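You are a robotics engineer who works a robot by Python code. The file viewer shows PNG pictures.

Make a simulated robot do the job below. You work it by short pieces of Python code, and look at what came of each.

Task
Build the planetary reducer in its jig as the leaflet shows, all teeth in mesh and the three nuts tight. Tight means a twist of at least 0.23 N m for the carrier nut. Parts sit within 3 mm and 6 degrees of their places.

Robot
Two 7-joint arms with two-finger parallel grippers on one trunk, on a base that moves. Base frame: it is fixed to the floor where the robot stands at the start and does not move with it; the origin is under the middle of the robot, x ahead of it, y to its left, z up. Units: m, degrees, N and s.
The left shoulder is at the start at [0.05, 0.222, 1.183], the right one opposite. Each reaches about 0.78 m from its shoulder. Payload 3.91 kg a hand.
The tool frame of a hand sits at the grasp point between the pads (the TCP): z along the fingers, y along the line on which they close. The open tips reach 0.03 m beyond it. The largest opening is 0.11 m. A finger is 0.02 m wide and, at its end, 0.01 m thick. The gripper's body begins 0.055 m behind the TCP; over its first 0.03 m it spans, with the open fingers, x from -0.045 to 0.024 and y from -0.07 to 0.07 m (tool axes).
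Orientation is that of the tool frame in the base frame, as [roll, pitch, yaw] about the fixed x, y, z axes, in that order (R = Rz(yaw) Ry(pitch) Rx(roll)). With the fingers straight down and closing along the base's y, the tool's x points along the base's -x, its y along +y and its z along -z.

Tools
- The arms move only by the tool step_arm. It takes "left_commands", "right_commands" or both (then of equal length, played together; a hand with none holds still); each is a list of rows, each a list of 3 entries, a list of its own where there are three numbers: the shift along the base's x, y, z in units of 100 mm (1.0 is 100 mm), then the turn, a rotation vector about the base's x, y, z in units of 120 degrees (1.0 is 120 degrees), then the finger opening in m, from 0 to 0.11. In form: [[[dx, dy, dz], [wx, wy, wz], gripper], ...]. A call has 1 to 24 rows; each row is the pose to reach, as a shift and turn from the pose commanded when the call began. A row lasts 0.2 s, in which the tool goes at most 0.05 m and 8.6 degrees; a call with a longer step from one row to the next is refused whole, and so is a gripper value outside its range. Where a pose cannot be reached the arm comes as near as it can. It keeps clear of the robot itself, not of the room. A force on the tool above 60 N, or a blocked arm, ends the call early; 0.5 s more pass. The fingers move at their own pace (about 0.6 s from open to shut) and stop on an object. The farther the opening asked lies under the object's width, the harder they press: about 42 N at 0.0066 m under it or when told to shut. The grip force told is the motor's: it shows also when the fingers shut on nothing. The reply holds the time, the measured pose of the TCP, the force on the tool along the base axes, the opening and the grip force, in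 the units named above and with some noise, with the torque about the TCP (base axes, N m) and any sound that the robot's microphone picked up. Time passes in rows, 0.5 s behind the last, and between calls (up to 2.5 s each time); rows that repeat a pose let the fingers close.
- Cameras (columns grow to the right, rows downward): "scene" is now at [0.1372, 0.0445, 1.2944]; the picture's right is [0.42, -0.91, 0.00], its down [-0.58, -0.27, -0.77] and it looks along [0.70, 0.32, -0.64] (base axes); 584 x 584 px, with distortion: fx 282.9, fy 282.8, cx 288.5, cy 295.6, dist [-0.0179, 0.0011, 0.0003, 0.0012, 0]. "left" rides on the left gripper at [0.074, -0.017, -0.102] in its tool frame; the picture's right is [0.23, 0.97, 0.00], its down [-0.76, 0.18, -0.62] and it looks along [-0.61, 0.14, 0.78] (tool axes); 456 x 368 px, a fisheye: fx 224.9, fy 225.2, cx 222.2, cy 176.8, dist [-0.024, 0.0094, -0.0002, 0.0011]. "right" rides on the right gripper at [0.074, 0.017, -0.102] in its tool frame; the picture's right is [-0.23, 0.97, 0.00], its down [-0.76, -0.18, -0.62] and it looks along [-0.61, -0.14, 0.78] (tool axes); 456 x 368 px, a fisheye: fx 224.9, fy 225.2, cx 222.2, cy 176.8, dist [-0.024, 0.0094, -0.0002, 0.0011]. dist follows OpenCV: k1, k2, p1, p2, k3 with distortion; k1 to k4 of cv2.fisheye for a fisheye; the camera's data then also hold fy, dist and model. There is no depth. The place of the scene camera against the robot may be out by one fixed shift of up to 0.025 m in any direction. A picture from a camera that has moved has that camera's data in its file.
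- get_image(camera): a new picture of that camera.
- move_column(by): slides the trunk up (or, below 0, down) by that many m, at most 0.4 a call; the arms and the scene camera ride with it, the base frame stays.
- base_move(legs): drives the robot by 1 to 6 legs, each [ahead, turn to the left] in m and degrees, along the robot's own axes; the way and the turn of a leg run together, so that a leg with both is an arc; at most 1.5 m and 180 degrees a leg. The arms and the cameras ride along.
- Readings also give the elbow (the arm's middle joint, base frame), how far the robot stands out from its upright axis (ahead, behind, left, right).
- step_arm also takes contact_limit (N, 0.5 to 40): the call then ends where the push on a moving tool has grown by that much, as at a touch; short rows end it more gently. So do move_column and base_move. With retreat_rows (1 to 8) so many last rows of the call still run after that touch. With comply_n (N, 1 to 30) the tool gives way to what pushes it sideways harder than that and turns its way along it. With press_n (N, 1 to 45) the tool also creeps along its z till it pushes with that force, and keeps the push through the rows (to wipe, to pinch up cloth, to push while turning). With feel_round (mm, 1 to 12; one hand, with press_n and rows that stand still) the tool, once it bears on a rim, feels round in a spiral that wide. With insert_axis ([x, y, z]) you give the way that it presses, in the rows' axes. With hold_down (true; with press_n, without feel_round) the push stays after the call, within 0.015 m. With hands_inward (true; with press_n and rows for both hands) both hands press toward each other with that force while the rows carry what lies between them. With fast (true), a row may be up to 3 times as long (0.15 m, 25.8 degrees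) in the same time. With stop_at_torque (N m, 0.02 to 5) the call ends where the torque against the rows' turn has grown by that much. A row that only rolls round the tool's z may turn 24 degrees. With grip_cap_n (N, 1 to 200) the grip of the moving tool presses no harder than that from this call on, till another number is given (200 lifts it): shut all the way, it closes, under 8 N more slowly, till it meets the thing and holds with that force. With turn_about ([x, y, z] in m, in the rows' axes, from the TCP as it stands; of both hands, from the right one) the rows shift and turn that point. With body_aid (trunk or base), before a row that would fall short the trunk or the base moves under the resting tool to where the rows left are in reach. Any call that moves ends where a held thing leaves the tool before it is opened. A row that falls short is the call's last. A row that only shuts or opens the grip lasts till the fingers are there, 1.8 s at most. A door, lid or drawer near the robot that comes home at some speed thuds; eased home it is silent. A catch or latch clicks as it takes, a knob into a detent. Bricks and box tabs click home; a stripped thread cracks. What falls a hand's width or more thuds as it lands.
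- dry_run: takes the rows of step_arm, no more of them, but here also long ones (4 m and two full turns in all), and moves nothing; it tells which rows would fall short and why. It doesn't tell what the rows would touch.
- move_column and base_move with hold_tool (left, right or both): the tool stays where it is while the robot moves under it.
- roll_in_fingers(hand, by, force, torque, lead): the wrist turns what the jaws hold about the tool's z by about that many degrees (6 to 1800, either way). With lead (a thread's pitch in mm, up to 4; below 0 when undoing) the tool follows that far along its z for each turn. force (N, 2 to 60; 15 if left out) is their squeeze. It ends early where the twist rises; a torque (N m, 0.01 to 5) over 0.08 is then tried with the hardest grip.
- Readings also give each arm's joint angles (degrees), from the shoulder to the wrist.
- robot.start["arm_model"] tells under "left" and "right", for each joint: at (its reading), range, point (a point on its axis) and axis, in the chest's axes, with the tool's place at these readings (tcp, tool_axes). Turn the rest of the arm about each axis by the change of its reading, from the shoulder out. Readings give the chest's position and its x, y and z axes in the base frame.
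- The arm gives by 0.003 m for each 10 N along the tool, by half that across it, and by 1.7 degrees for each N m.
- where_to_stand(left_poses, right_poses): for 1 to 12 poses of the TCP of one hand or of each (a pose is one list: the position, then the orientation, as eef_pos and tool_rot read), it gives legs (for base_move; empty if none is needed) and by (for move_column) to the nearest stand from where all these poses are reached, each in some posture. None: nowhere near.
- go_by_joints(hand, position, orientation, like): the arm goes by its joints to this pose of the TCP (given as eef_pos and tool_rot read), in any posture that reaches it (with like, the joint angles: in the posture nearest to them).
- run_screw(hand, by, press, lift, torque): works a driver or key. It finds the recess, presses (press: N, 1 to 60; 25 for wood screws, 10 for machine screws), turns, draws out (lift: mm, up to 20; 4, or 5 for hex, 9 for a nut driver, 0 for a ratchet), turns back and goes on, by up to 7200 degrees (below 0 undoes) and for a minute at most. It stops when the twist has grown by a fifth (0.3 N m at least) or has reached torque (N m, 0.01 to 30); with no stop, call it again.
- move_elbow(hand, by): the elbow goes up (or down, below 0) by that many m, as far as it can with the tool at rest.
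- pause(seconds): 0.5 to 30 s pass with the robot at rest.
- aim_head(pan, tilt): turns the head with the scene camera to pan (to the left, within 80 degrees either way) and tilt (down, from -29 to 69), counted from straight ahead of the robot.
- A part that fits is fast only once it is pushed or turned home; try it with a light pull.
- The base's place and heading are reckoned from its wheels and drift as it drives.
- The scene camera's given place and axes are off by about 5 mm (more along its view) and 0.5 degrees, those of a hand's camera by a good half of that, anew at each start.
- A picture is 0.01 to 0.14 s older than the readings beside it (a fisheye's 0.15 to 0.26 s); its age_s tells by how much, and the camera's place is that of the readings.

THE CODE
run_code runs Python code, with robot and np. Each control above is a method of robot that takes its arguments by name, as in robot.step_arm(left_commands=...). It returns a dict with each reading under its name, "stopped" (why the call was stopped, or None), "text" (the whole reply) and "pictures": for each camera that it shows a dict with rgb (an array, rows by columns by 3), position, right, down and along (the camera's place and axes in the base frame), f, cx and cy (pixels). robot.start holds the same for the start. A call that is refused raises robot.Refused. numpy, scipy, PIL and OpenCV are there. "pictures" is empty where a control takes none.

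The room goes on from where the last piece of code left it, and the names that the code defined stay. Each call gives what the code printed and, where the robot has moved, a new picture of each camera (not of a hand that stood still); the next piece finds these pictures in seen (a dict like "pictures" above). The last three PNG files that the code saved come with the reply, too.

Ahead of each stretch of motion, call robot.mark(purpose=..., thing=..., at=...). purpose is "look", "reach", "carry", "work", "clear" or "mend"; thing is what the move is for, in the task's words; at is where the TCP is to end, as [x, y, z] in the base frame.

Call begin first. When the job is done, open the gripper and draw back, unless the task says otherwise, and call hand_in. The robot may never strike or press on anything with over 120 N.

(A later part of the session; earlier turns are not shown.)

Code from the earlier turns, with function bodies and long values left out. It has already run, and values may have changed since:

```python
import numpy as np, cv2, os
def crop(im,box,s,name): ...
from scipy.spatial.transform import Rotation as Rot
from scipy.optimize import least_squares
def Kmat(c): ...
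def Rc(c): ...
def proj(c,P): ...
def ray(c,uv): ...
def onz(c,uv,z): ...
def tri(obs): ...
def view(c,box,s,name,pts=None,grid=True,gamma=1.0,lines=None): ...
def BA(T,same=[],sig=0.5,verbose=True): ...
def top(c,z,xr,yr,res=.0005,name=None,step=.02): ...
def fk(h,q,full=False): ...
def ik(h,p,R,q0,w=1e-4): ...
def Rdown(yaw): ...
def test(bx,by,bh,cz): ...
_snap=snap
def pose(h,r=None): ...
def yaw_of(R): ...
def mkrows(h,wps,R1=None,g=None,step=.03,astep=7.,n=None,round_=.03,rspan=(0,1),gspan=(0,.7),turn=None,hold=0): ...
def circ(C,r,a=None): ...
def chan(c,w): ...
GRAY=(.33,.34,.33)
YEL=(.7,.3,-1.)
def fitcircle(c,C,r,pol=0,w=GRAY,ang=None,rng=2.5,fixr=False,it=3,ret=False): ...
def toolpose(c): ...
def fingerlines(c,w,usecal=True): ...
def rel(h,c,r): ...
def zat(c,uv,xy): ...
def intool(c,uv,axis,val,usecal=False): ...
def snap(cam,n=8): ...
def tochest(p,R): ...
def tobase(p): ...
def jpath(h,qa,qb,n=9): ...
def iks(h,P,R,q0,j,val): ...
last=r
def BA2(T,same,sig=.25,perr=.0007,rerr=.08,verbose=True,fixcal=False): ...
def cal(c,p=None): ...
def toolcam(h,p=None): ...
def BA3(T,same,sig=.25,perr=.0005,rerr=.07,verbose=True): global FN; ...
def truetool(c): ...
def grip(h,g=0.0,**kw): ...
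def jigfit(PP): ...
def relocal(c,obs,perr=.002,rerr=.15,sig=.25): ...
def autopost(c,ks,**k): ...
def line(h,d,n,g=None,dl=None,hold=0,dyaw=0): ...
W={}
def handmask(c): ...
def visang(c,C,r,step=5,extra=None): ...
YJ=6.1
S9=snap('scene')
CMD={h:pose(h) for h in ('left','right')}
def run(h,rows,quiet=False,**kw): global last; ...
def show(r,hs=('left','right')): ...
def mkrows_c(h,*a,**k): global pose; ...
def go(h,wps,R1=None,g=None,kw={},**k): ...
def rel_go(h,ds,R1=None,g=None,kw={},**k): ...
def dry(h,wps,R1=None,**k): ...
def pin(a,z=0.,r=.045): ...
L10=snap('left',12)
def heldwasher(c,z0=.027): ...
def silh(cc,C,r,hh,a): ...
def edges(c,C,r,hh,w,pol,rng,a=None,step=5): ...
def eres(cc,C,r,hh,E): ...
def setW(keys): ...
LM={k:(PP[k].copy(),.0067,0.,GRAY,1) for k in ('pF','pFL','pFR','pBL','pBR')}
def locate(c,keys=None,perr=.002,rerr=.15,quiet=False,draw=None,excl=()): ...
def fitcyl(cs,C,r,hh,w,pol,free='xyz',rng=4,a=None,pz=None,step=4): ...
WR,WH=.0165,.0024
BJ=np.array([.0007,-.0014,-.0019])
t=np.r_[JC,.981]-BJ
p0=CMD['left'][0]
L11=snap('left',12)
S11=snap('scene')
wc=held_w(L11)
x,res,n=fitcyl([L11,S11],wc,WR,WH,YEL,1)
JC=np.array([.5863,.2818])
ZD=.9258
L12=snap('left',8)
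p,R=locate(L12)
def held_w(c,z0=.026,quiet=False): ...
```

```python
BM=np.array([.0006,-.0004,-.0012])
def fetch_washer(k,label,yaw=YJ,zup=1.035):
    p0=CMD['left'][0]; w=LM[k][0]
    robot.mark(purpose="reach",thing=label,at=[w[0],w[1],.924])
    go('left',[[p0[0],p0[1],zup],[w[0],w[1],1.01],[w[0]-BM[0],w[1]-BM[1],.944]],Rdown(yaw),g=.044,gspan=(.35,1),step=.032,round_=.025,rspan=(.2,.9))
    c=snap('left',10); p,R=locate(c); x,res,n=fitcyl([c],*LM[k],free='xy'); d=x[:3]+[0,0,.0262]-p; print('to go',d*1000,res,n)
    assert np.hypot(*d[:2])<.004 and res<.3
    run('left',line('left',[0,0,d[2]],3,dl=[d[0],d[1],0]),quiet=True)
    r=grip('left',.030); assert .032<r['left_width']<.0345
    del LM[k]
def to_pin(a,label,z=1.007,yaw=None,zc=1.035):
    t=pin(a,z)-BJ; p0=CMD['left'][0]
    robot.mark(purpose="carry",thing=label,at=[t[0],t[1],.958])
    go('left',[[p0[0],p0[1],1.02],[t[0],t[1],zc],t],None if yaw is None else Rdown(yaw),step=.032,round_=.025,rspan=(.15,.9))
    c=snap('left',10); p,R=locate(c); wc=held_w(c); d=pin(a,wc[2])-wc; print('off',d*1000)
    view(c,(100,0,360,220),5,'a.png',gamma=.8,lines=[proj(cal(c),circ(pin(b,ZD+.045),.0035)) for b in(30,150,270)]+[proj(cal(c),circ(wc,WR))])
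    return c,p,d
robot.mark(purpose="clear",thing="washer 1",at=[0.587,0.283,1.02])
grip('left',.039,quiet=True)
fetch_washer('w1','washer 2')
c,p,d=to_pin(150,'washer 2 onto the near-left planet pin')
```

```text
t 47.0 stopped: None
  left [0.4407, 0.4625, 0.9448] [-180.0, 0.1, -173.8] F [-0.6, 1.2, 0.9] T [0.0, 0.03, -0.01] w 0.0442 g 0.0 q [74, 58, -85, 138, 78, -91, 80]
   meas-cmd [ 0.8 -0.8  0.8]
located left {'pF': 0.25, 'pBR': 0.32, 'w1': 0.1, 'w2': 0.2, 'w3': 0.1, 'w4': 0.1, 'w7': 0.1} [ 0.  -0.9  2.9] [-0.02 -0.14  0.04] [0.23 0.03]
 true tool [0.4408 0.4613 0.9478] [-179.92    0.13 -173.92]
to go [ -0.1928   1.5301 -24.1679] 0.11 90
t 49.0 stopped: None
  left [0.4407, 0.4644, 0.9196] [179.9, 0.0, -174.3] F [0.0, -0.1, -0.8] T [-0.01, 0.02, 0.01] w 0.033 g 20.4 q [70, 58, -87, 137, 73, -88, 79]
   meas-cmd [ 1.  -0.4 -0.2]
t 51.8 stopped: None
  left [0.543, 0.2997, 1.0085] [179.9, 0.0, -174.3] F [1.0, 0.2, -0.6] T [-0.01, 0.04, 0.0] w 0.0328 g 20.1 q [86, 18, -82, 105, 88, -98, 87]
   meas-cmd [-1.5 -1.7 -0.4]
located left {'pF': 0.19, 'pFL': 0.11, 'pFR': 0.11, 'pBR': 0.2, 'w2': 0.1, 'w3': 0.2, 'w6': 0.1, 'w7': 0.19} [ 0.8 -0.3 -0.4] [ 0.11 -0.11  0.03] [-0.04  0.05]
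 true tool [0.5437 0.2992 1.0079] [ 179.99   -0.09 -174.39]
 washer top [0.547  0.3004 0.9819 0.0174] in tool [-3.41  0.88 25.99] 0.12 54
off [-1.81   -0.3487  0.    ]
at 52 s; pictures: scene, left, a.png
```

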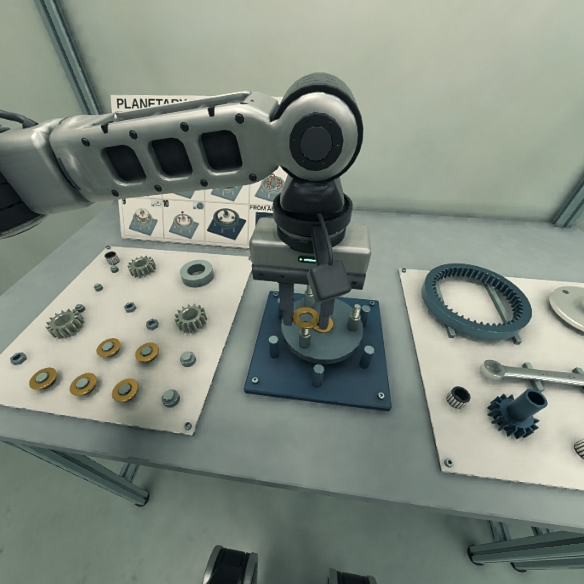

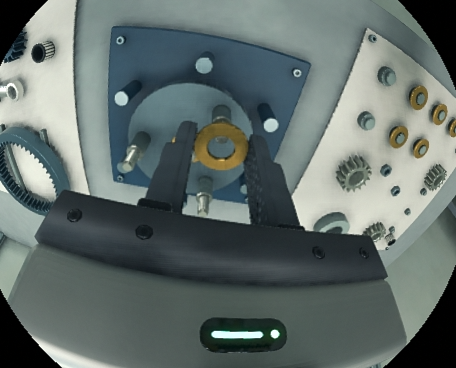

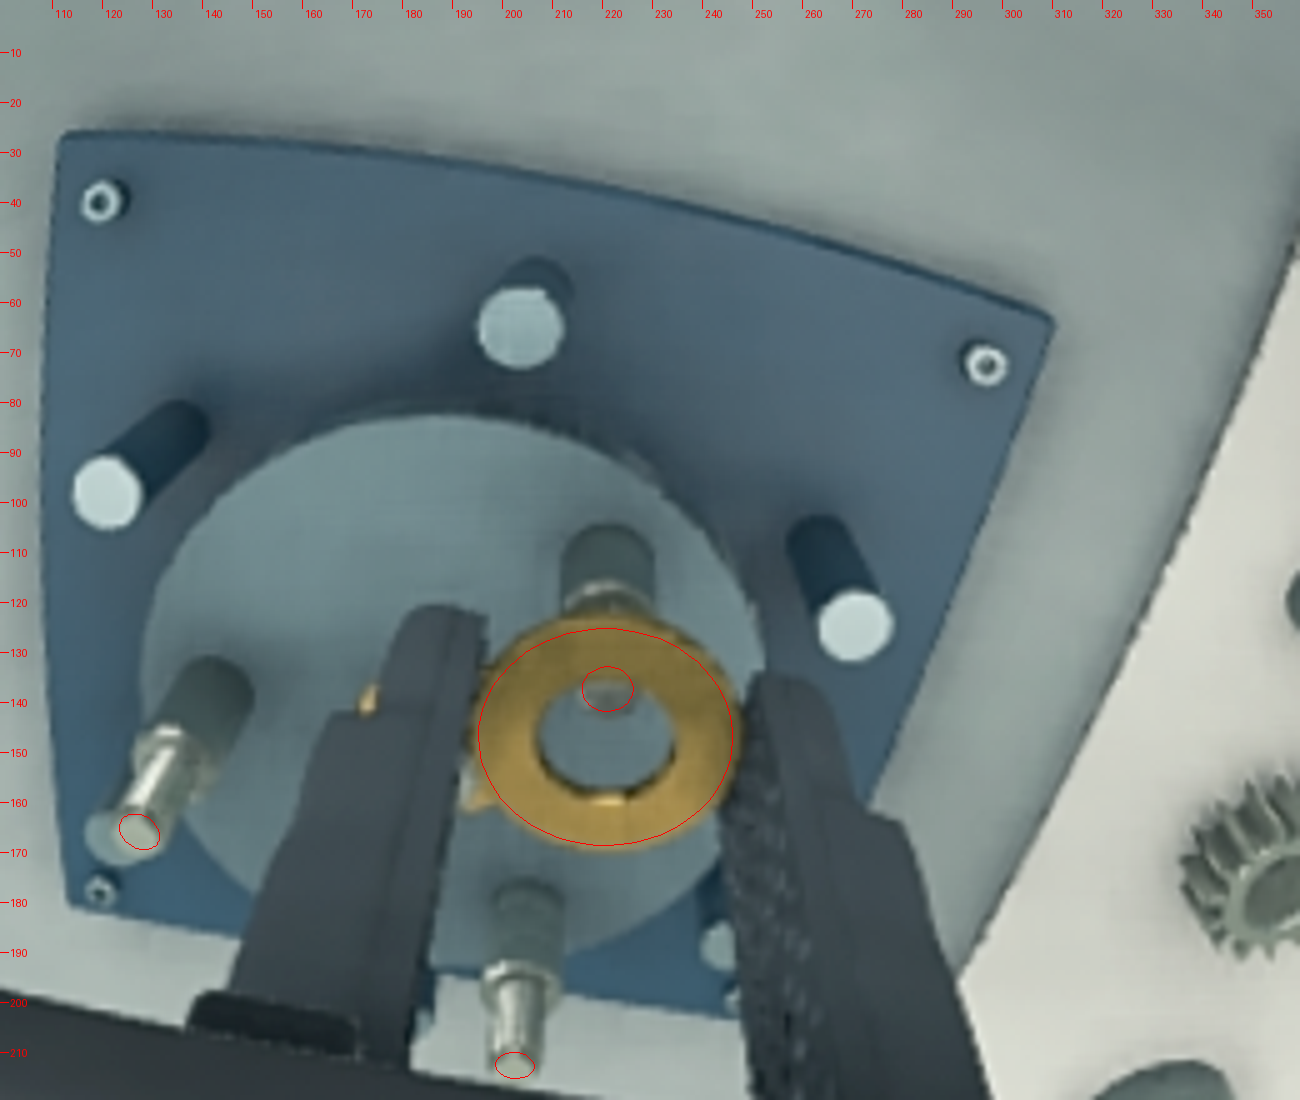

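```python
L13=c; S13=snap('scene'); SK=['pF','pFL','pFR','pBL','pBR','w2','w3','w4','w6','w7']
locate(S13,[k for k in SK if k in LM],perr=.0007,rerr=.05)
p,R=truetool(L13)
for z0 in (.021,.025):
    x,res,n=fitcyl([L13],p+R@[0,0,z0],WR+.0002,WH,YEL,1); print(x,res,n,R.T@(x[:3]-p))
    x,res,n=fitcyl([L13,S13],x[:3],WR+.0001,WH,YEL,1); print(x,res,n,R.T@(x[:3]-p))
view(S13,(270,270,380,370),10,'a.png',gamma=.8,lines=[proj(cal(S13),circ(x[:3],WR))])
```

```text
located scene {'pF': 0.1, 'pFL': 0.1, 'pFR': 0.1, 'pBL': 0.2, 'pBR': 0.2, 'w2': 0.1, 'w3': 0.1, 'w4': 0.2, 'w6': 0.1, 'w7': 0.1} [ 0.3  0.1 -0. ] [-0.  0.  0.] [-0.   -0.05]
[0.544  0.2994 0.9871 0.0167 0.0024] 0.11 54 [-0.0003  0.0002  0.0209]
[0.5442 0.2995 0.9864 0.0166 0.0024] 0.22 140 [-0.0006  0.0003  0.0215]
[0.544  0.2994 0.9871 0.0167 0.0024] 0.15 54 [-0.0003  0.0002  0.0208]
[0.5442 0.2995 0.9864 0.0166 0.0024] 0.22 140 [-0.0006  0.0003  0.0215]
at 52 s; pictures: a.png
```

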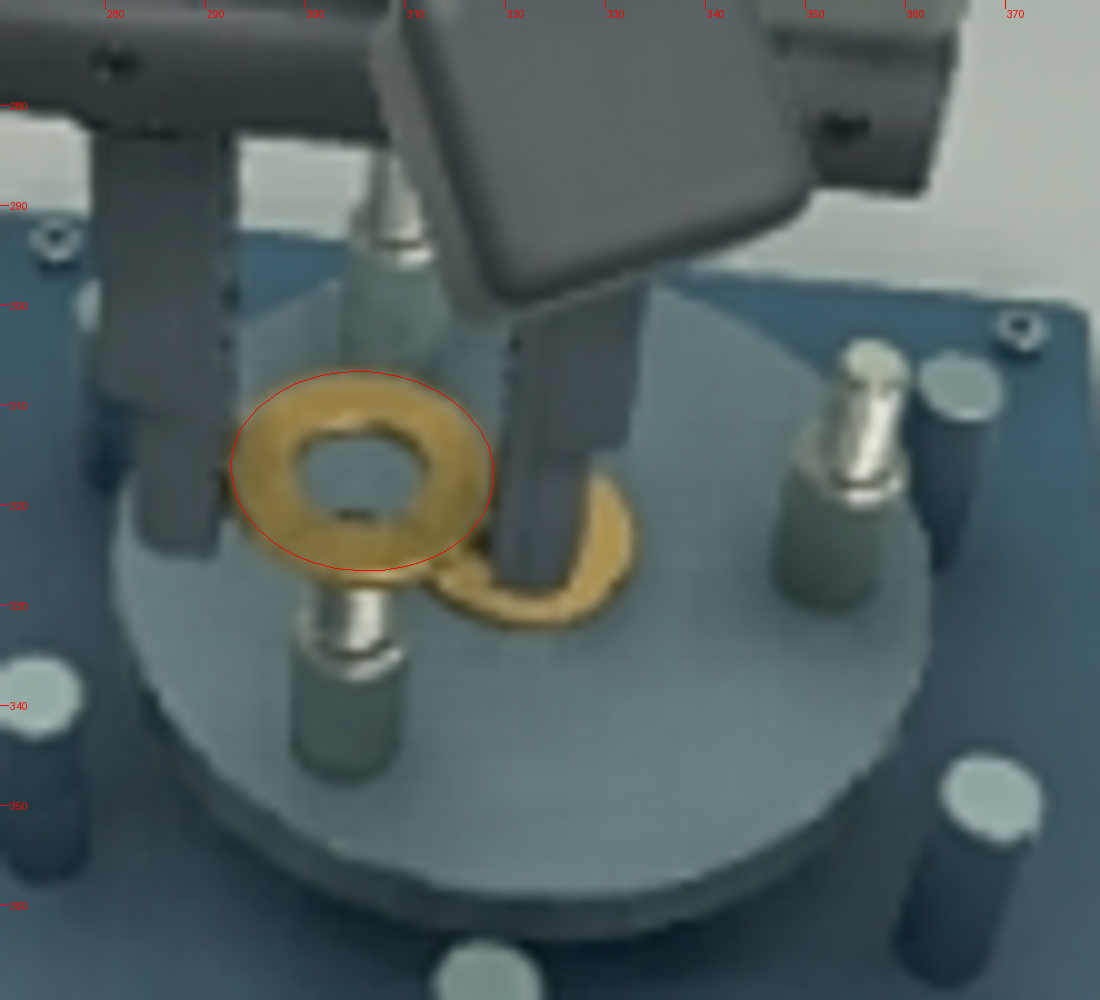

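```python
PICS=[]
def snap(cam,n=8):
    c=_snap(cam,n); c['name']=cam; c['read']={k:v for k,v in last.items() if k not in('pictures','text')}; PICS.append(c); return c
r=run('left',line('left',[0,0,-.0505],11,dl=[.0005,.0001,0]),contact_limit=6)
L14=snap('left',8); p,R=locate(L14); x,res,n=fitcyl([L14],p+R@[0,0,.0215],WR+.0002,WH,YEL,1); print(x,res,n,R.T@(x[:3]-p))
view(L14,(160,90,300,200),8,'a.png')
```

```text
t 54.4 stopped: None
  left [0.5444, 0.3005, 0.9587] [-180.0, 0.1, -174.3] F [1.0, -0.6, -0.4] T [-0.04, -0.07, -0.01] w 0.0328 g 20.5 q [82, 19, -87, 105, 82, -92, 86]
   meas-cmd [-0.6 -1.   0.3]
located left {'pF': 0.2, 'pFL': 0.3, 'pFR': 0.19, 'w2': 0.1, 'w6': 0.1, 'w7': 0.2} [ 0.5 -0.1  0.6] [ 0.09 -0.11  0.06] [-0.12  0.04]
 true tool [0.5448 0.3001 0.9592] [-179.93    0.02 -174.42]
[0.5449 0.3003 0.9387 0.0167 0.0024] 0.18 43 [-0.0002  0.0002  0.0205]
at 54 s; pictures: scene, left, a.png
```

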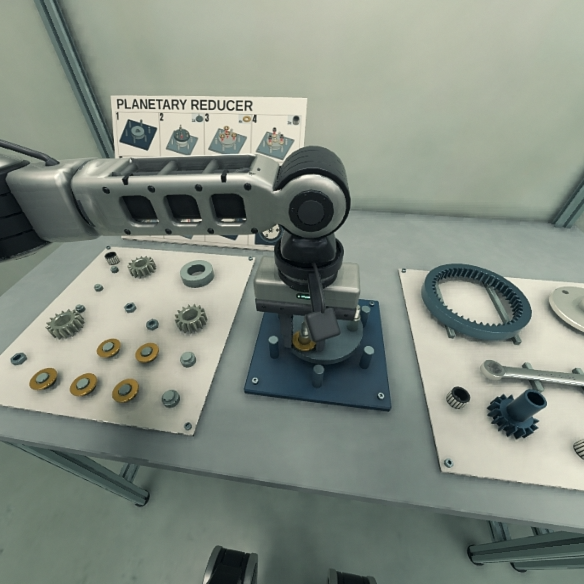

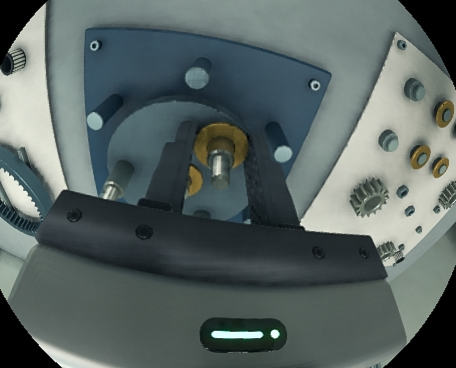

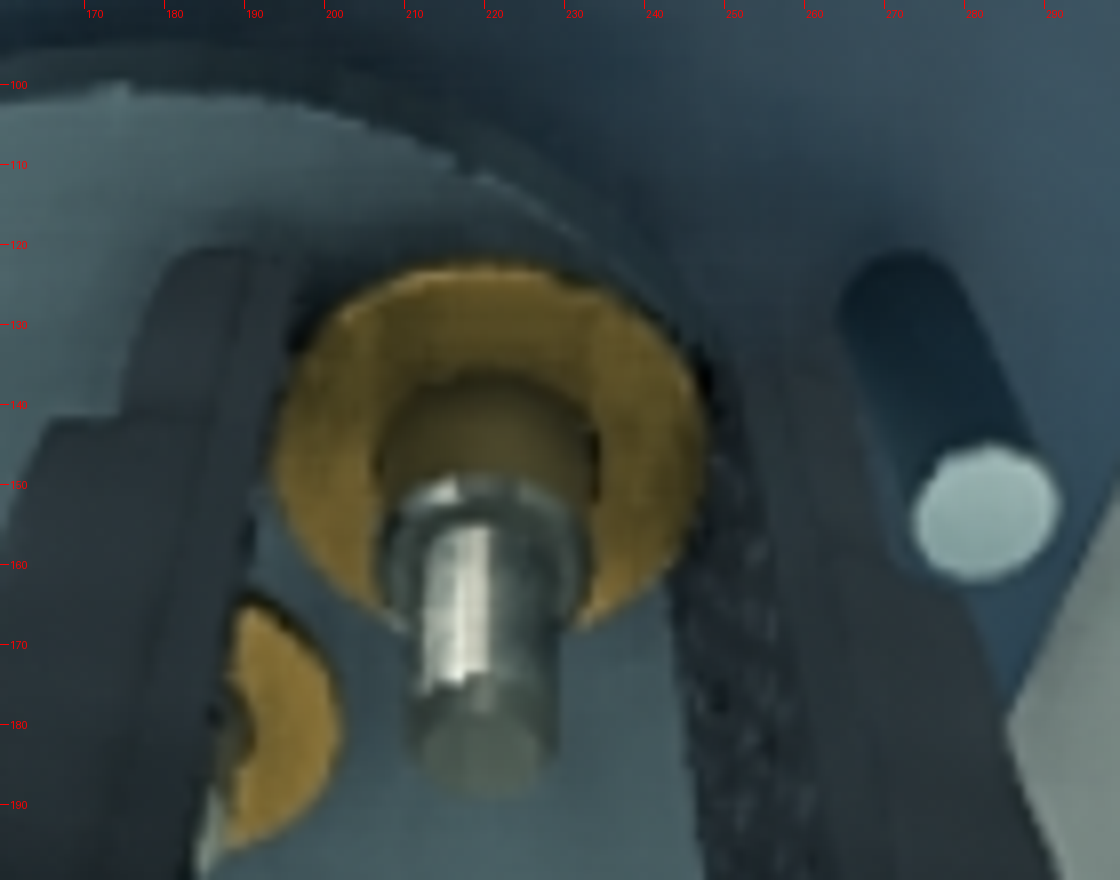

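```python
def locate(c,keys=None,perr=.002,rerr=.12,quiet=False,excl=(),maxd=.3):
    keys=[k for k in (LM if keys is None else keys) if k not in excl and k in LM]; c['err']=np.zeros(6)
    if c['name']!='scene': keys=[k for k in keys if np.linalg.norm(LM[k][0]-c['position'])<maxd]
    for it,rng in enumerate((6,3,1.5)):
        Es={k:edges(c,*LM[k],rng) for k in keys}; Es={k:e for k,e in Es.items() if e is not None and len(e[0])>=24}
        if it==2:
            cc=cal(c); Es={k:e for k,e in Es.items() if np.percentile(np.abs(eres(cc,*LM[k][:3],e)),65)<.6}
        if not Es: print('no landmarks'); return
        def f(x,sc):
            d=dict(c); d['err']=x[:6]; cc=cal(d)
            v=np.concatenate([(eres(cc,*LM[k][:3],e)+1000*x[6+(LM[k][3] is YEL)]) for k,e in Es.items()])
            return np.concatenate([x[:3]/perr,x[3:6]/np.radians(rerr),x[6:8]/.0002,np.sign(v)*sc*np.sqrt(np.log1p((v/sc)**2))/.6])
        x=np.r_[c['err'],0,0]
        for sc in ((3,1,.4),(1,.35),(.35,))[it]: x=least_squares(f,x,x_scale=.001,args=(sc,)).x
        c['err']=x[:6]
    cc=cal(c)
    if not quiet: print('located',c['name'],{k:round(float(np.median(np.abs(eres(cc,*LM[k][:3],e)))),2) for k,e in Es.items()},np.round(x[:3]*1000,1),np.round(np.degrees(x[3:6]),2),np.round(x[6:]*1000,2))
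    if c['name']!='scene':
        p,R=truetool(c)
        if not quiet: print(' true tool',p,np.round(Rot.from_matrix(R).as_euler('xyz',degrees=True),2))
        return p,R
def over_washer(k,label,yaw=YJ,zup=1.035):
    p0=CMD['left'][0]; w=LM[k][0]
    robot.mark(purpose="reach",thing=label,at=[w[0],w[1],.924])
    go('left',[[p0[0],p0[1],zup],[w[0],w[1],1.01],[w[0]-BM[0],w[1]-BM[1],.944]],Rdown(yaw),g=.044,gspan=(.35,1),step=.032,round_=.025,rspan=(.2,.9))
    c=snap('left',10); p,R=locate(c); x,res,n=fitcyl([c],*LM[k],free='xy'); d=x[:3]+[0,0,.0258]-p; print('to go',d*1000,res,n)
    x2,res2,n=fitcyl([c],*LM[k],free='xyz'); print(' mono',(x2[:3]-LM[k][0])*1000,res2)
    view(c,(0,0,456,240),3,'a.png',lines=[proj(cal(c),circ(v[0],v[1])) for v in LM.values()])
    return d
def take_washer(k,d):
    assert np.hypot(*d[:2])<.004 and -.023<d[2]<-.015
    run('left',line('left',[0,0,d[2]],3,dl=[d[0],d[1],0]),quiet=True)
    r=grip('left',.030); assert .032<r['left_width']<.0345
    del LM[k]
robot.mark(purpose="clear",thing="washer 2",at=[0.545,0.30,1.02])
grip('left',.039,quiet=True)
d=over_washer('w6','washer 3')
```

```text
t 58.5 stopped: None
  left [0.495, 0.5329, 0.9437] [-179.8, -0.3, -174.2] F [-0.2, -0.1, -0.3] T [0.0, -0.03, -0.03] w 0.044 g 0.1 q [72, 66, -81, 125, 80, -88, 59]
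   meas-cmd [ 0.2 -0.5 -0.3]
located left {'pBL': 0.08, 'w3': 0.16, 'w4': 0.2, 'w6': 0.16, 'w7': 0.13} [ 0.1 -0.6 -1. ] [-0.02 -0.12  0.12] [0.07 0.1 ]
 true tool [0.4952 0.532  0.9427] [-179.79   -0.28 -174.37]
to go [  0.3864   0.9432 -19.5105] 0.1 90
 mono [-0.1709 -0.1472  0.5743] 0.1
at 58 s; pictures: scene, left, a.png
```

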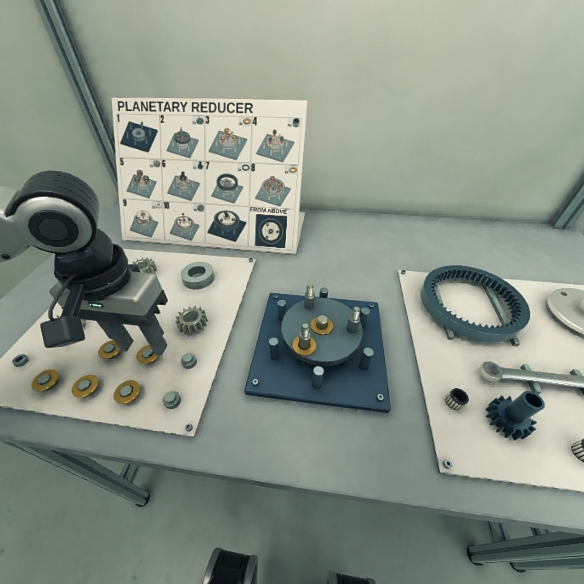

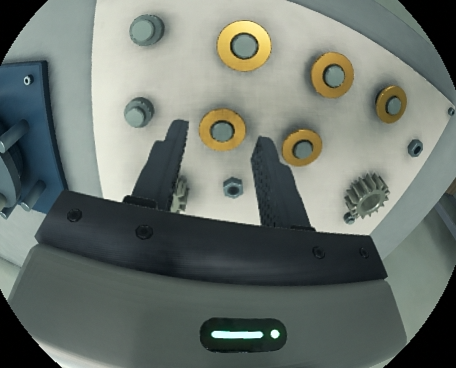

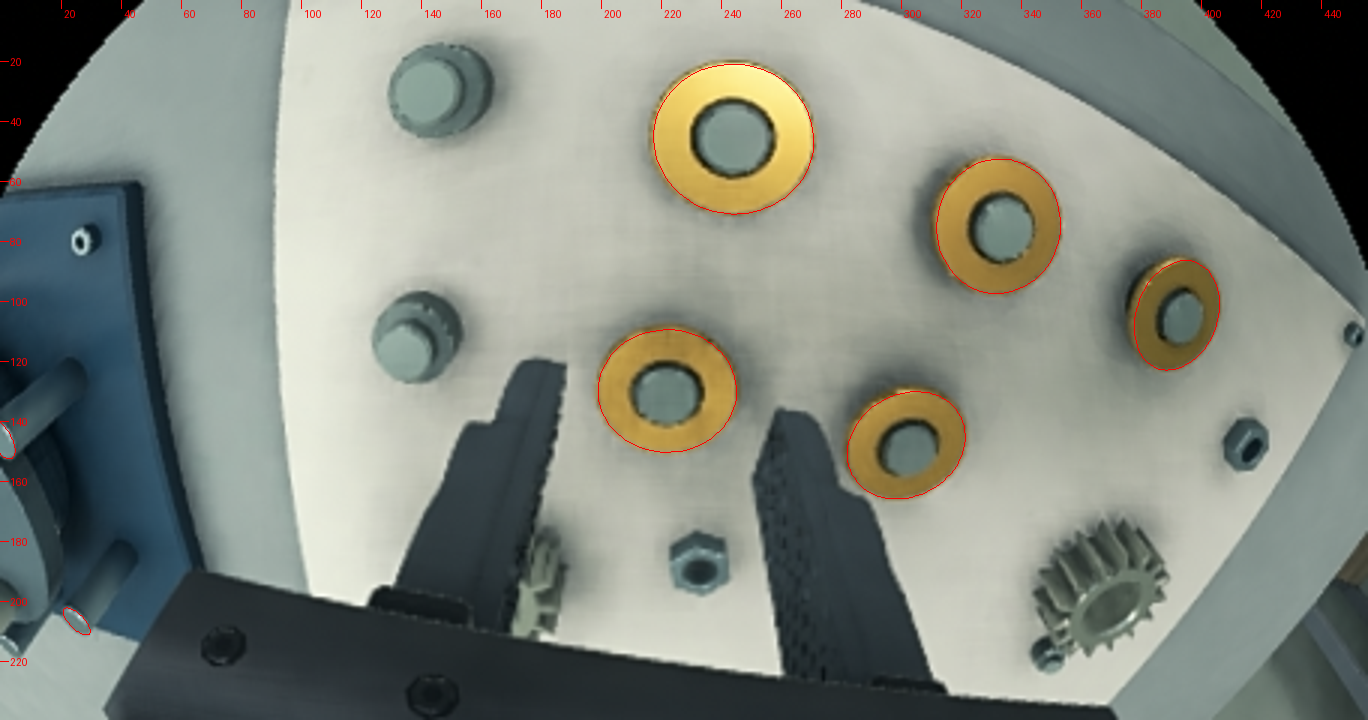

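```python
def held_w(c,z0=.0255):
    p,R=truetool(c); x,res,n=fitcyl([c],p+R@[0,0,z0],WR+.00027,WH,YEL,1)
    print(' washer top',x[:3],'in tool',np.round(R.T@(x[:3]-p)*1000,2),res,n); return x[:3]
def to_pin(a,label,z=1.007,yaw=None,zc=1.035):
    t=pin(a,z)-BJ; p0=CMD['left'][0]
    robot.mark(purpose="carry",thing=label,at=[t[0],t[1],.958])
    go('left',[[p0[0],p0[1],1.03],[t[0],t[1],zc],t],None if yaw is None else Rdown(yaw),step=.032,round_=.025,rspan=(.15,.9))
    c=snap('left',10); p,R=locate(c); wc=held_w(c); d=pin(a,wc[2])-wc; print('off',d*1000)
    view(c,(100,0,360,220),5,'a.png',gamma=.8,lines=[proj(cal(c),circ(pin(b,ZD+.045),.0035)) for b in(30,150,270)]+[proj(cal(c),circ(wc,WR))])
    return c,p,d
take_washer('w6',d)
c,p,d=to_pin(30,'washer 3 onto the far-left planet pin')
```

```text
t 60.2 stopped: None
  left [0.494, 0.5346, 0.9253] [-179.8, -0.2, -174.2] F [0.2, 0.1, -0.7] T [0.0, 0.0, -0.02] w 0.0331 g 20.7 q [73, 66, -85, 124, 78, -85, 59]
   meas-cmd [-1.2  0.2  0.8]
t 63.5 stopped: None
  left [0.6217, 0.3079, 1.0101] [-179.8, -0.3, -174.3] F [0.6, 0.4, 0.4] T [-0.01, 0.0, 0.02] w 0.0329 g 20.1 q [86, 15, -82, 86, 86, -96, 71]
   meas-cmd [-0.3 -1.8  1.2]
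located left {'pFL': 0.2, 'pFR': 0.1, 'pBL': 0.2, 'pBR': 0.1} [ 1.2 -0.1  1.8] [ 0.   -0.04  0.04] [-0.1  0. ]
 true tool [0.6229 0.3077 1.0119] [-179.79   -0.3  -174.35]
 washer top [0.6244 0.3081 0.9847] in tool [-1.65  0.36 27.22] 0.19 57
off [-1.7131  0.2258  0.    ]
at 64 s; pictures: scene, left, a.png
```

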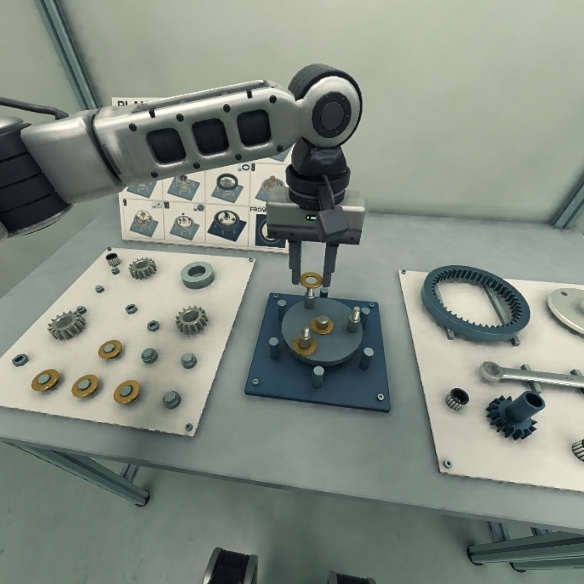

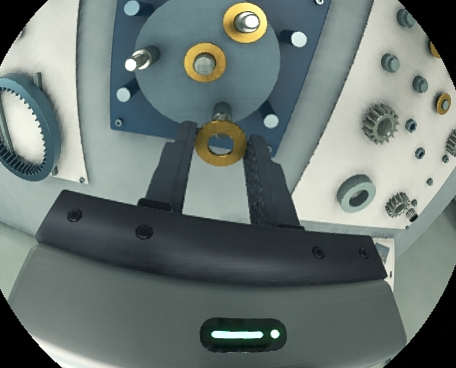

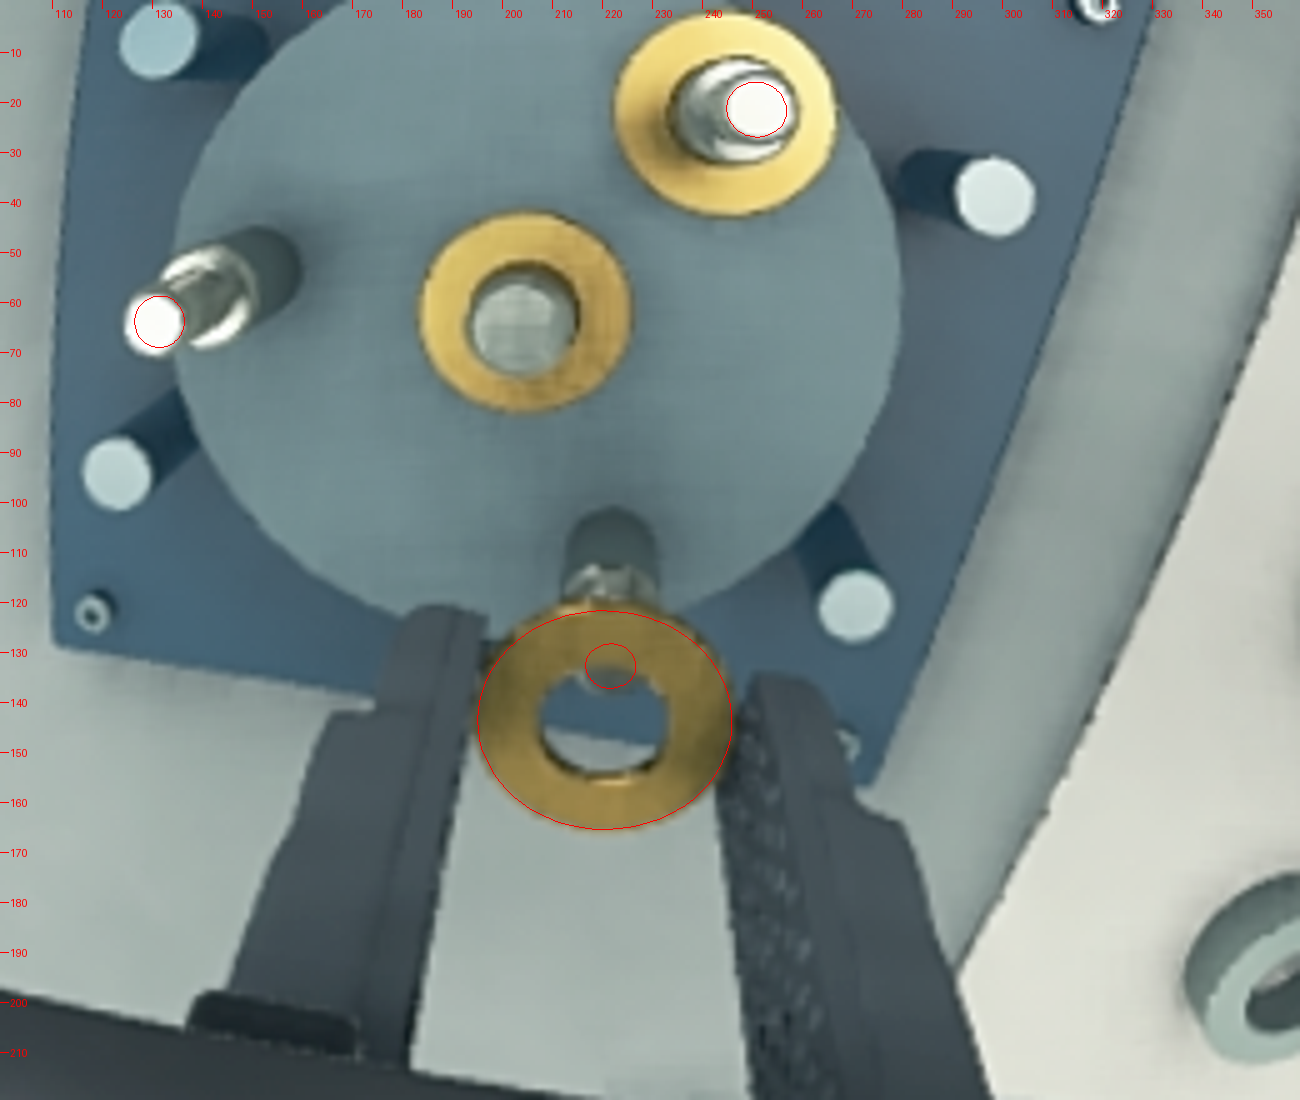

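```python
L15=c; S15=snap('scene'); locate(S15,SK,perr=.0007,rerr=.05)
p,R=truetool(L15)
x,res,n=fitcyl([L15,S15],p+R@[0,0,.026],WR+.0001,WH,YEL,1); print(x,res,n,R.T@(x[:3]-p))
for nm,C in (('centre',np.r_[JC,ZD+.003]),('A',pin(150,ZD+.003))): print(nm,C,fitcyl([L15,S15],C,WR+.0001,WH,YEL,1,rng=2))
def pinbase(cs,a,z=None):
    C=pin(a,ZD if z is None else z); aa=np.degrees(np.arctan2(*(cal(cs[0])['position']-C)[[1,0]]))+np.arange(-85,86,6.)
    x,res,n=fitcyl(cs,C,.008,0,GRAY,-1,free='xy',rng=2.5,a=aa); print('pin',a,np.round((x[:2]-C[:2])*1000,2),res,n); return x[:3]
pinbase([L15],30);pinbase([L15],270);pinbase([S15],30);pinbase([S15],270)
```

```text
located scene {'pF': 0.1, 'pFL': 0.1, 'pFR': 0.1, 'pBL': 0.1, 'pBR': 0.1, 'w2': 0.1, 'w3': 0.1, 'w4': 0.1, 'w7': 0.1} [ 0.2  0.4 -0. ] [ 0.   -0.   -0.01] [ 0.08 -0.04]
[0.6254 0.3079 0.9823 0.0166 0.0024] 0.27 140 [-0.0027  0.0001  0.0296]
centre [0.5863 0.2818 0.9288] (array([0.5864, 0.2818, 0.9301, 0.0166, 0.0024]), 0.0, 169)
A [0.5452 0.3    0.9288] (array([0.5449, 0.3003, 0.9301, 0.0166, 0.0024]), 0.1, 155)
pin 30 [0.34 0.15] 0.1 29
pin 270 [ 0.12 -0.34] 0.09 29
pin 30 [0.77 0.28] 0.09 29
pin 270 [0.61 0.02] 0.1 29
at 64 s; pictures: none, as the robot has not moved
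```

```python
x1,res,n=fitcyl([L15],p+R@[0,0,.026],WR+.00027,WH,YEL,1)
view(S15,(285,255,345,315),16,'a.png',gamma=.8,lines=[proj(cal(S15),circ(x[:3],WR)),proj(cal(S15),circ(x1[:3],WR))])
view(L15,(180,100,260,180),12,'b.png',gamma=.8)
```

```text
at 64 s; pictures: a.png, b.png
```

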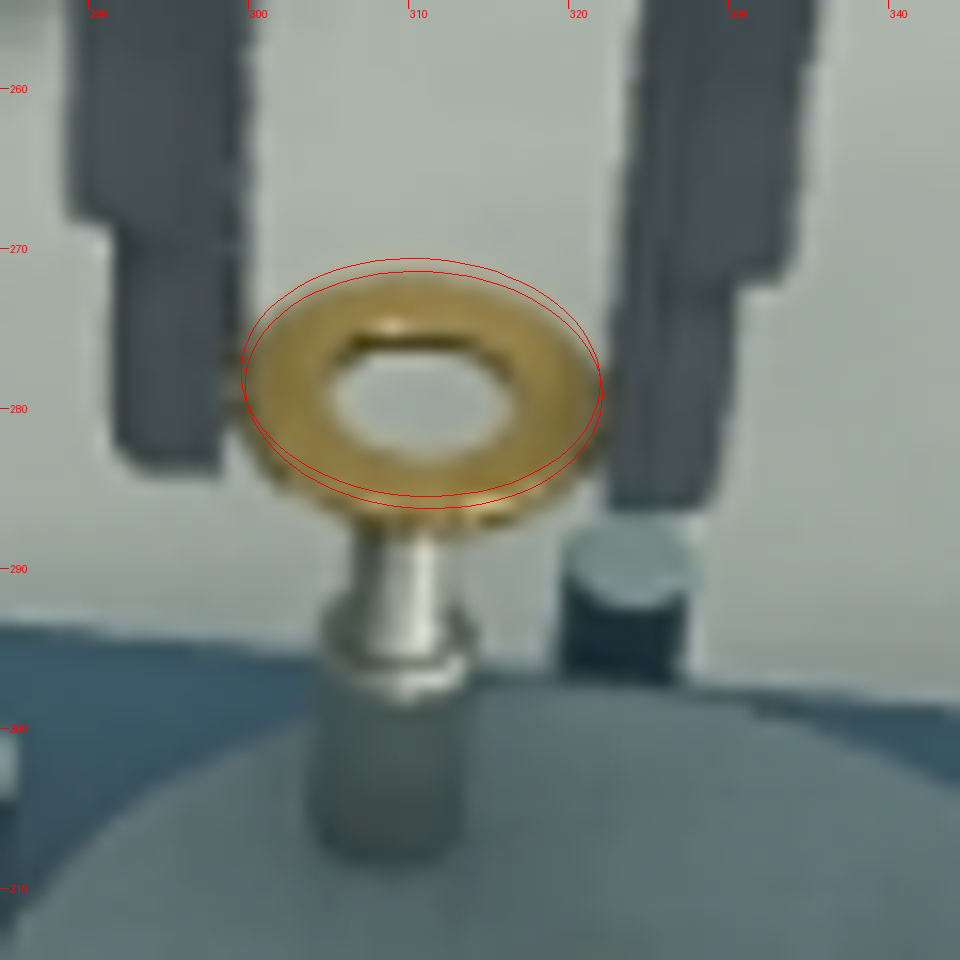

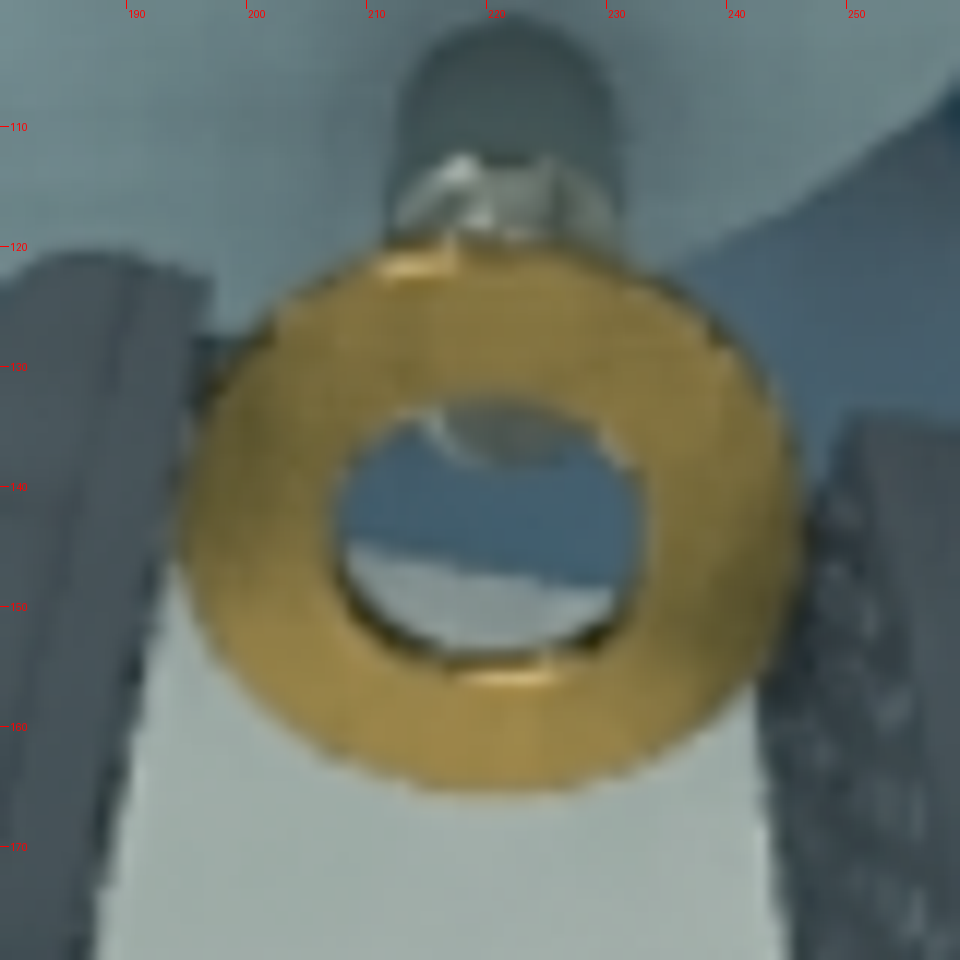

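```python
def lower_washer(dl,zend=.9587,lim=6):
    dz=zend-pose('left')[0][2]
    r=run('left',line('left',[0,0,dz],11,dl=[dl[0],dl[1],0]),contact_limit=lim)
    c=snap('left',6); view(c,(160,90,300,200),6,'b.png')
    return r['left_eef_pos'][2]<zend+.003
ok=lower_washer([-.0012,0.0])
if ok:
    robot.mark(purpose="clear",thing="washer 3",at=[0.623,0.308,1.02])
    grip('left',.039,quiet=True)
    d=over_washer('w2','washer 4',zup=1.04)
```

```text
t 66.1 stopped: None
  left [0.6213, 0.3093, 0.9594] [-179.8, -0.1, -174.2] F [2.3, 0.7, 0.8] T [0.03, -0.08, -0.01] w 0.0329 g 20.6 q [81, 15, -85, 86, 81, -92, 71]
   meas-cmd [ 0.5 -0.4  1.9]
t 70.6 stopped: None
  left [0.4328, 0.5252, 0.9459] [180.0, -0.3, -174.1] F [0.1, 0.2, -0.5] T [0.02, -0.05, 0.02] w 0.0439 g 0.1 q [71, 73, -82, 138, 79, -88, 65]
   meas-cmd [-0.4 -1.9  1.9]
located left {'pFL': 0.31, 'w2': 0.19, 'w3': 0.2, 'w4': 0.1} [ 0.7  1.  -2.7] [-0.05 -0.11  0.13] [0.26 0.05]
 true tool [0.4337 0.526  0.9433] [ 179.99   -0.25 -174.27]
to go [  0.179    0.5149 -20.1019] 0.19 90
 mono [-0.3146 -0.2532  0.6713] 0.1
at 71 s; pictures: scene, left, b.png, a.png
```

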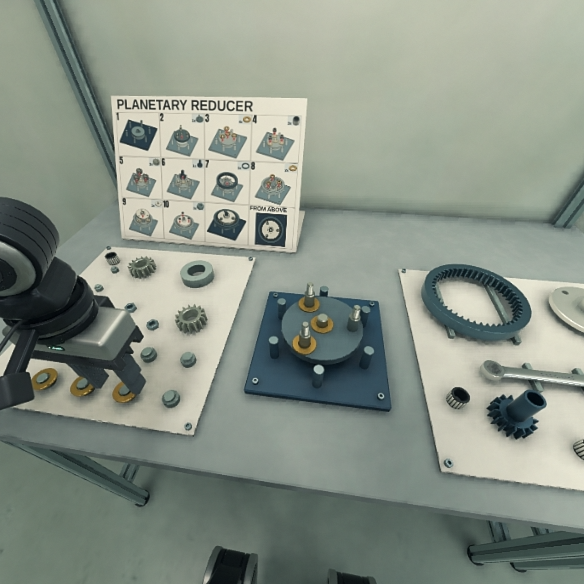

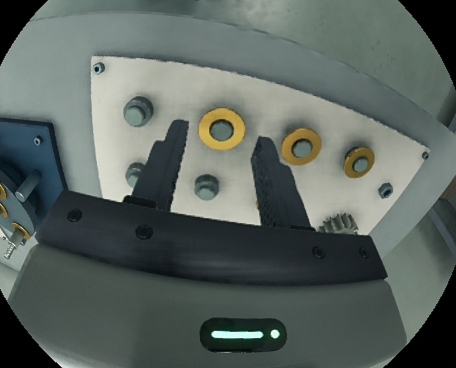

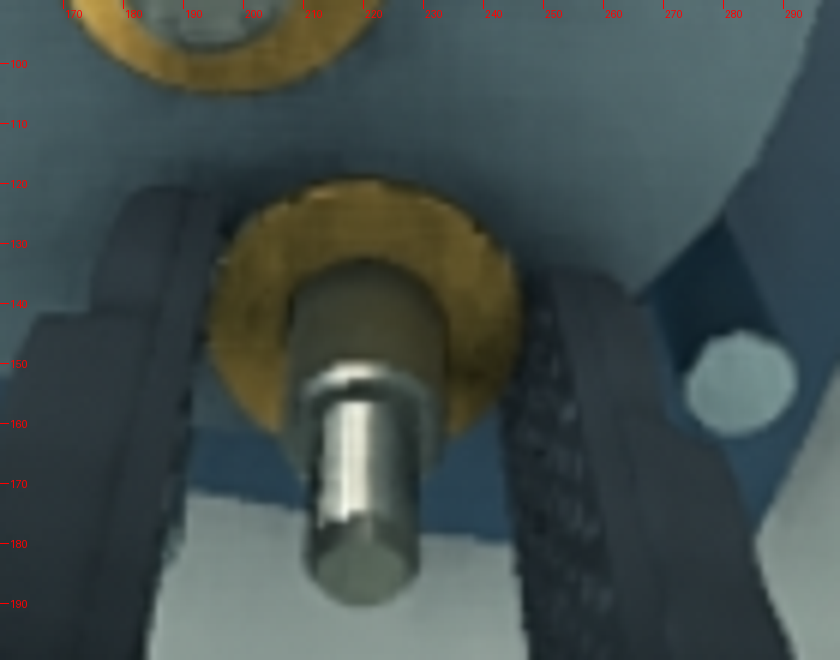

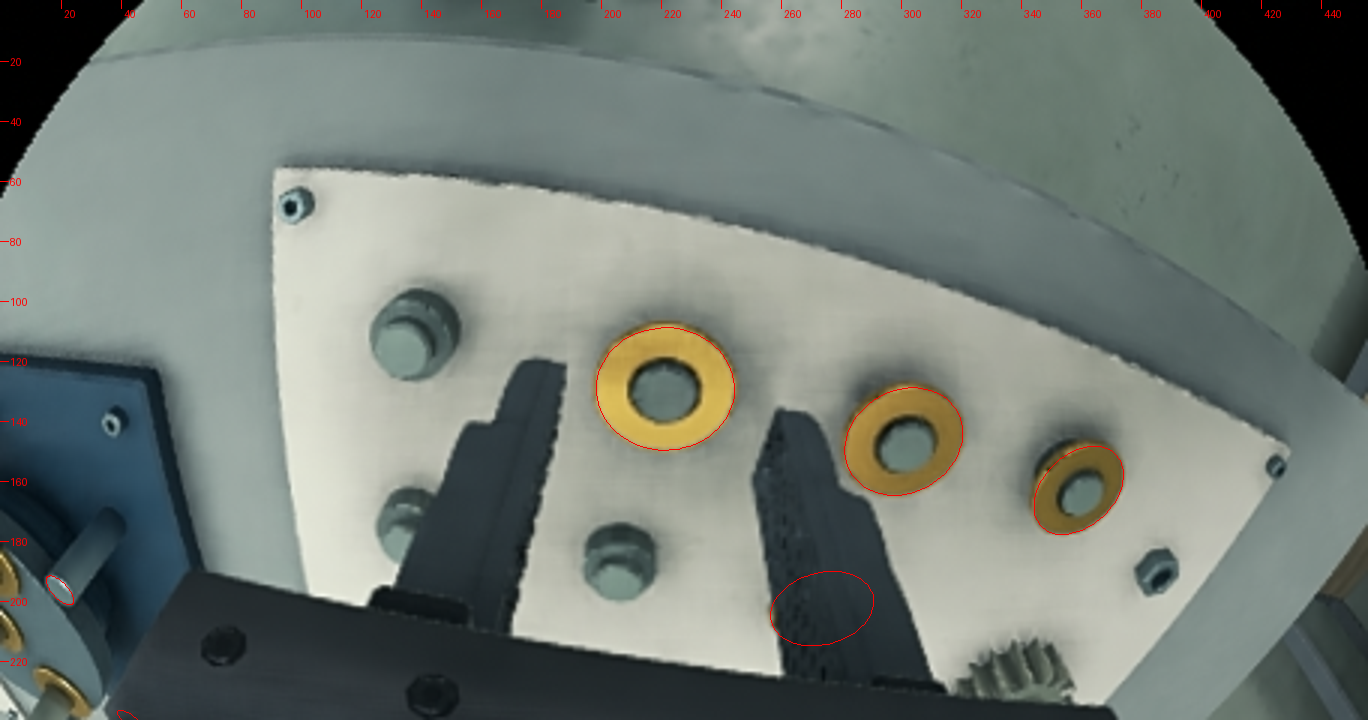

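```python
S16=snap('scene'); locate(S16,SK,perr=.0007,rerr=.05)
for nm,C in (('c0',np.r_[JC,.9295]),('cA',pin(150,.9295)),('cB',pin(30,.9295))):
    x,res,n=fitcyl([S16]+([L15] if nm!='cB' else []),C,WR+.0001,WH,YEL,1,rng=2,free='xy'); print(nm,x,res); LM[nm]=(x[:3],WR+.0001,WH,YEL,1)
take_washer('w2',d)
c,p,d=to_pin(270,'washer 4 onto the right planet pin')
s=snap('scene'); locate(s,SK,perr=.0007,rerr=.05); R=truetool(c)[1]
x,res,n=fitcyl([c,s],p+R@[0,0,.026],WR+.0001,WH,YEL,1); print(x,res,n,R.T@(x[:3]-p)); print(pinbase([c],270))
```

```text
located scene {'pF': 0.1, 'pFL': 0.1, 'pFR': 0.1, 'pBL': 0.2, 'pBR': 0.2, 'w2': 0.19, 'w3': 0.09, 'w4': 0.1} [0.1 0.3 0.1] [0.   0.01 0.01] [0.04 0.06]
c0 [0.5865 0.2818 0.9295 0.0166 0.0024] 0.1
cA [0.5451 0.3004 0.9295 0.0166 0.0024] 0.1
cB [0.6228 0.3086 0.9295 0.0166 0.0024] 0.1
t 72.2 stopped: None
  left [0.4325, 0.5266, 0.9248] [180.0, -0.3, -174.1] F [-0.9, -0.5, 0.4] T [0.02, 0.02, 0.03] w 0.0332 g 20.5 q [70, 73, -86, 138, 75, -84, 66]
   meas-cmd [-0.9 -1.   0.9]
t 76.2 stopped: None
  left [0.5903, 0.2388, 1.0093] [180.0, -0.3, -174.1] F [0.3, 0.2, -0.9] T [0.01, 0.02, 0.0] w 0.0329 g 20.3 q [86, 4, -83, 85, 86, -96, 80]
   meas-cmd [-0.1  0.3  0.4]
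located left {'pF': 0.19, 'pFL': 0.2, 'pFR': 0.19, 'pBL': 0.4, 'c0': 0.2, 'cA': 0.1, 'cB': 0.1} [ 0.2 -1.2  0.8] [ 0.01 -0.05  0.19] [-0.09 -0.01]
 true tool [0.5905 0.2375 1.0101] [ 179.92   -0.33 -174.28]
 washer top [0.5923 0.238  0.9835] in tool [-2.06  0.25 26.52] 0.1 59
off [-1.2637 -0.9306  0.    ]
located scene {'pF': 0.1, 'pFL': 0.1, 'pFR': 0.1, 'pBL': 0.2, 'pBR': 0.2, 'w3': 0.1, 'w4': 0.1, 'w7': 0.1} [0.1 0.3 0.1] [ 0.   -0.   -0.02] [ 0.08 -0.03]
[0.5923 0.2378 0.9834 0.0166 0.0024] 0.31 150 [-0.002   0.0001  0.0266]
pin 270 [ 0.23 -0.05] 0.12 29
[0.5913 0.237  0.9258]
at 76 s; pictures: scene, left, a.png
```

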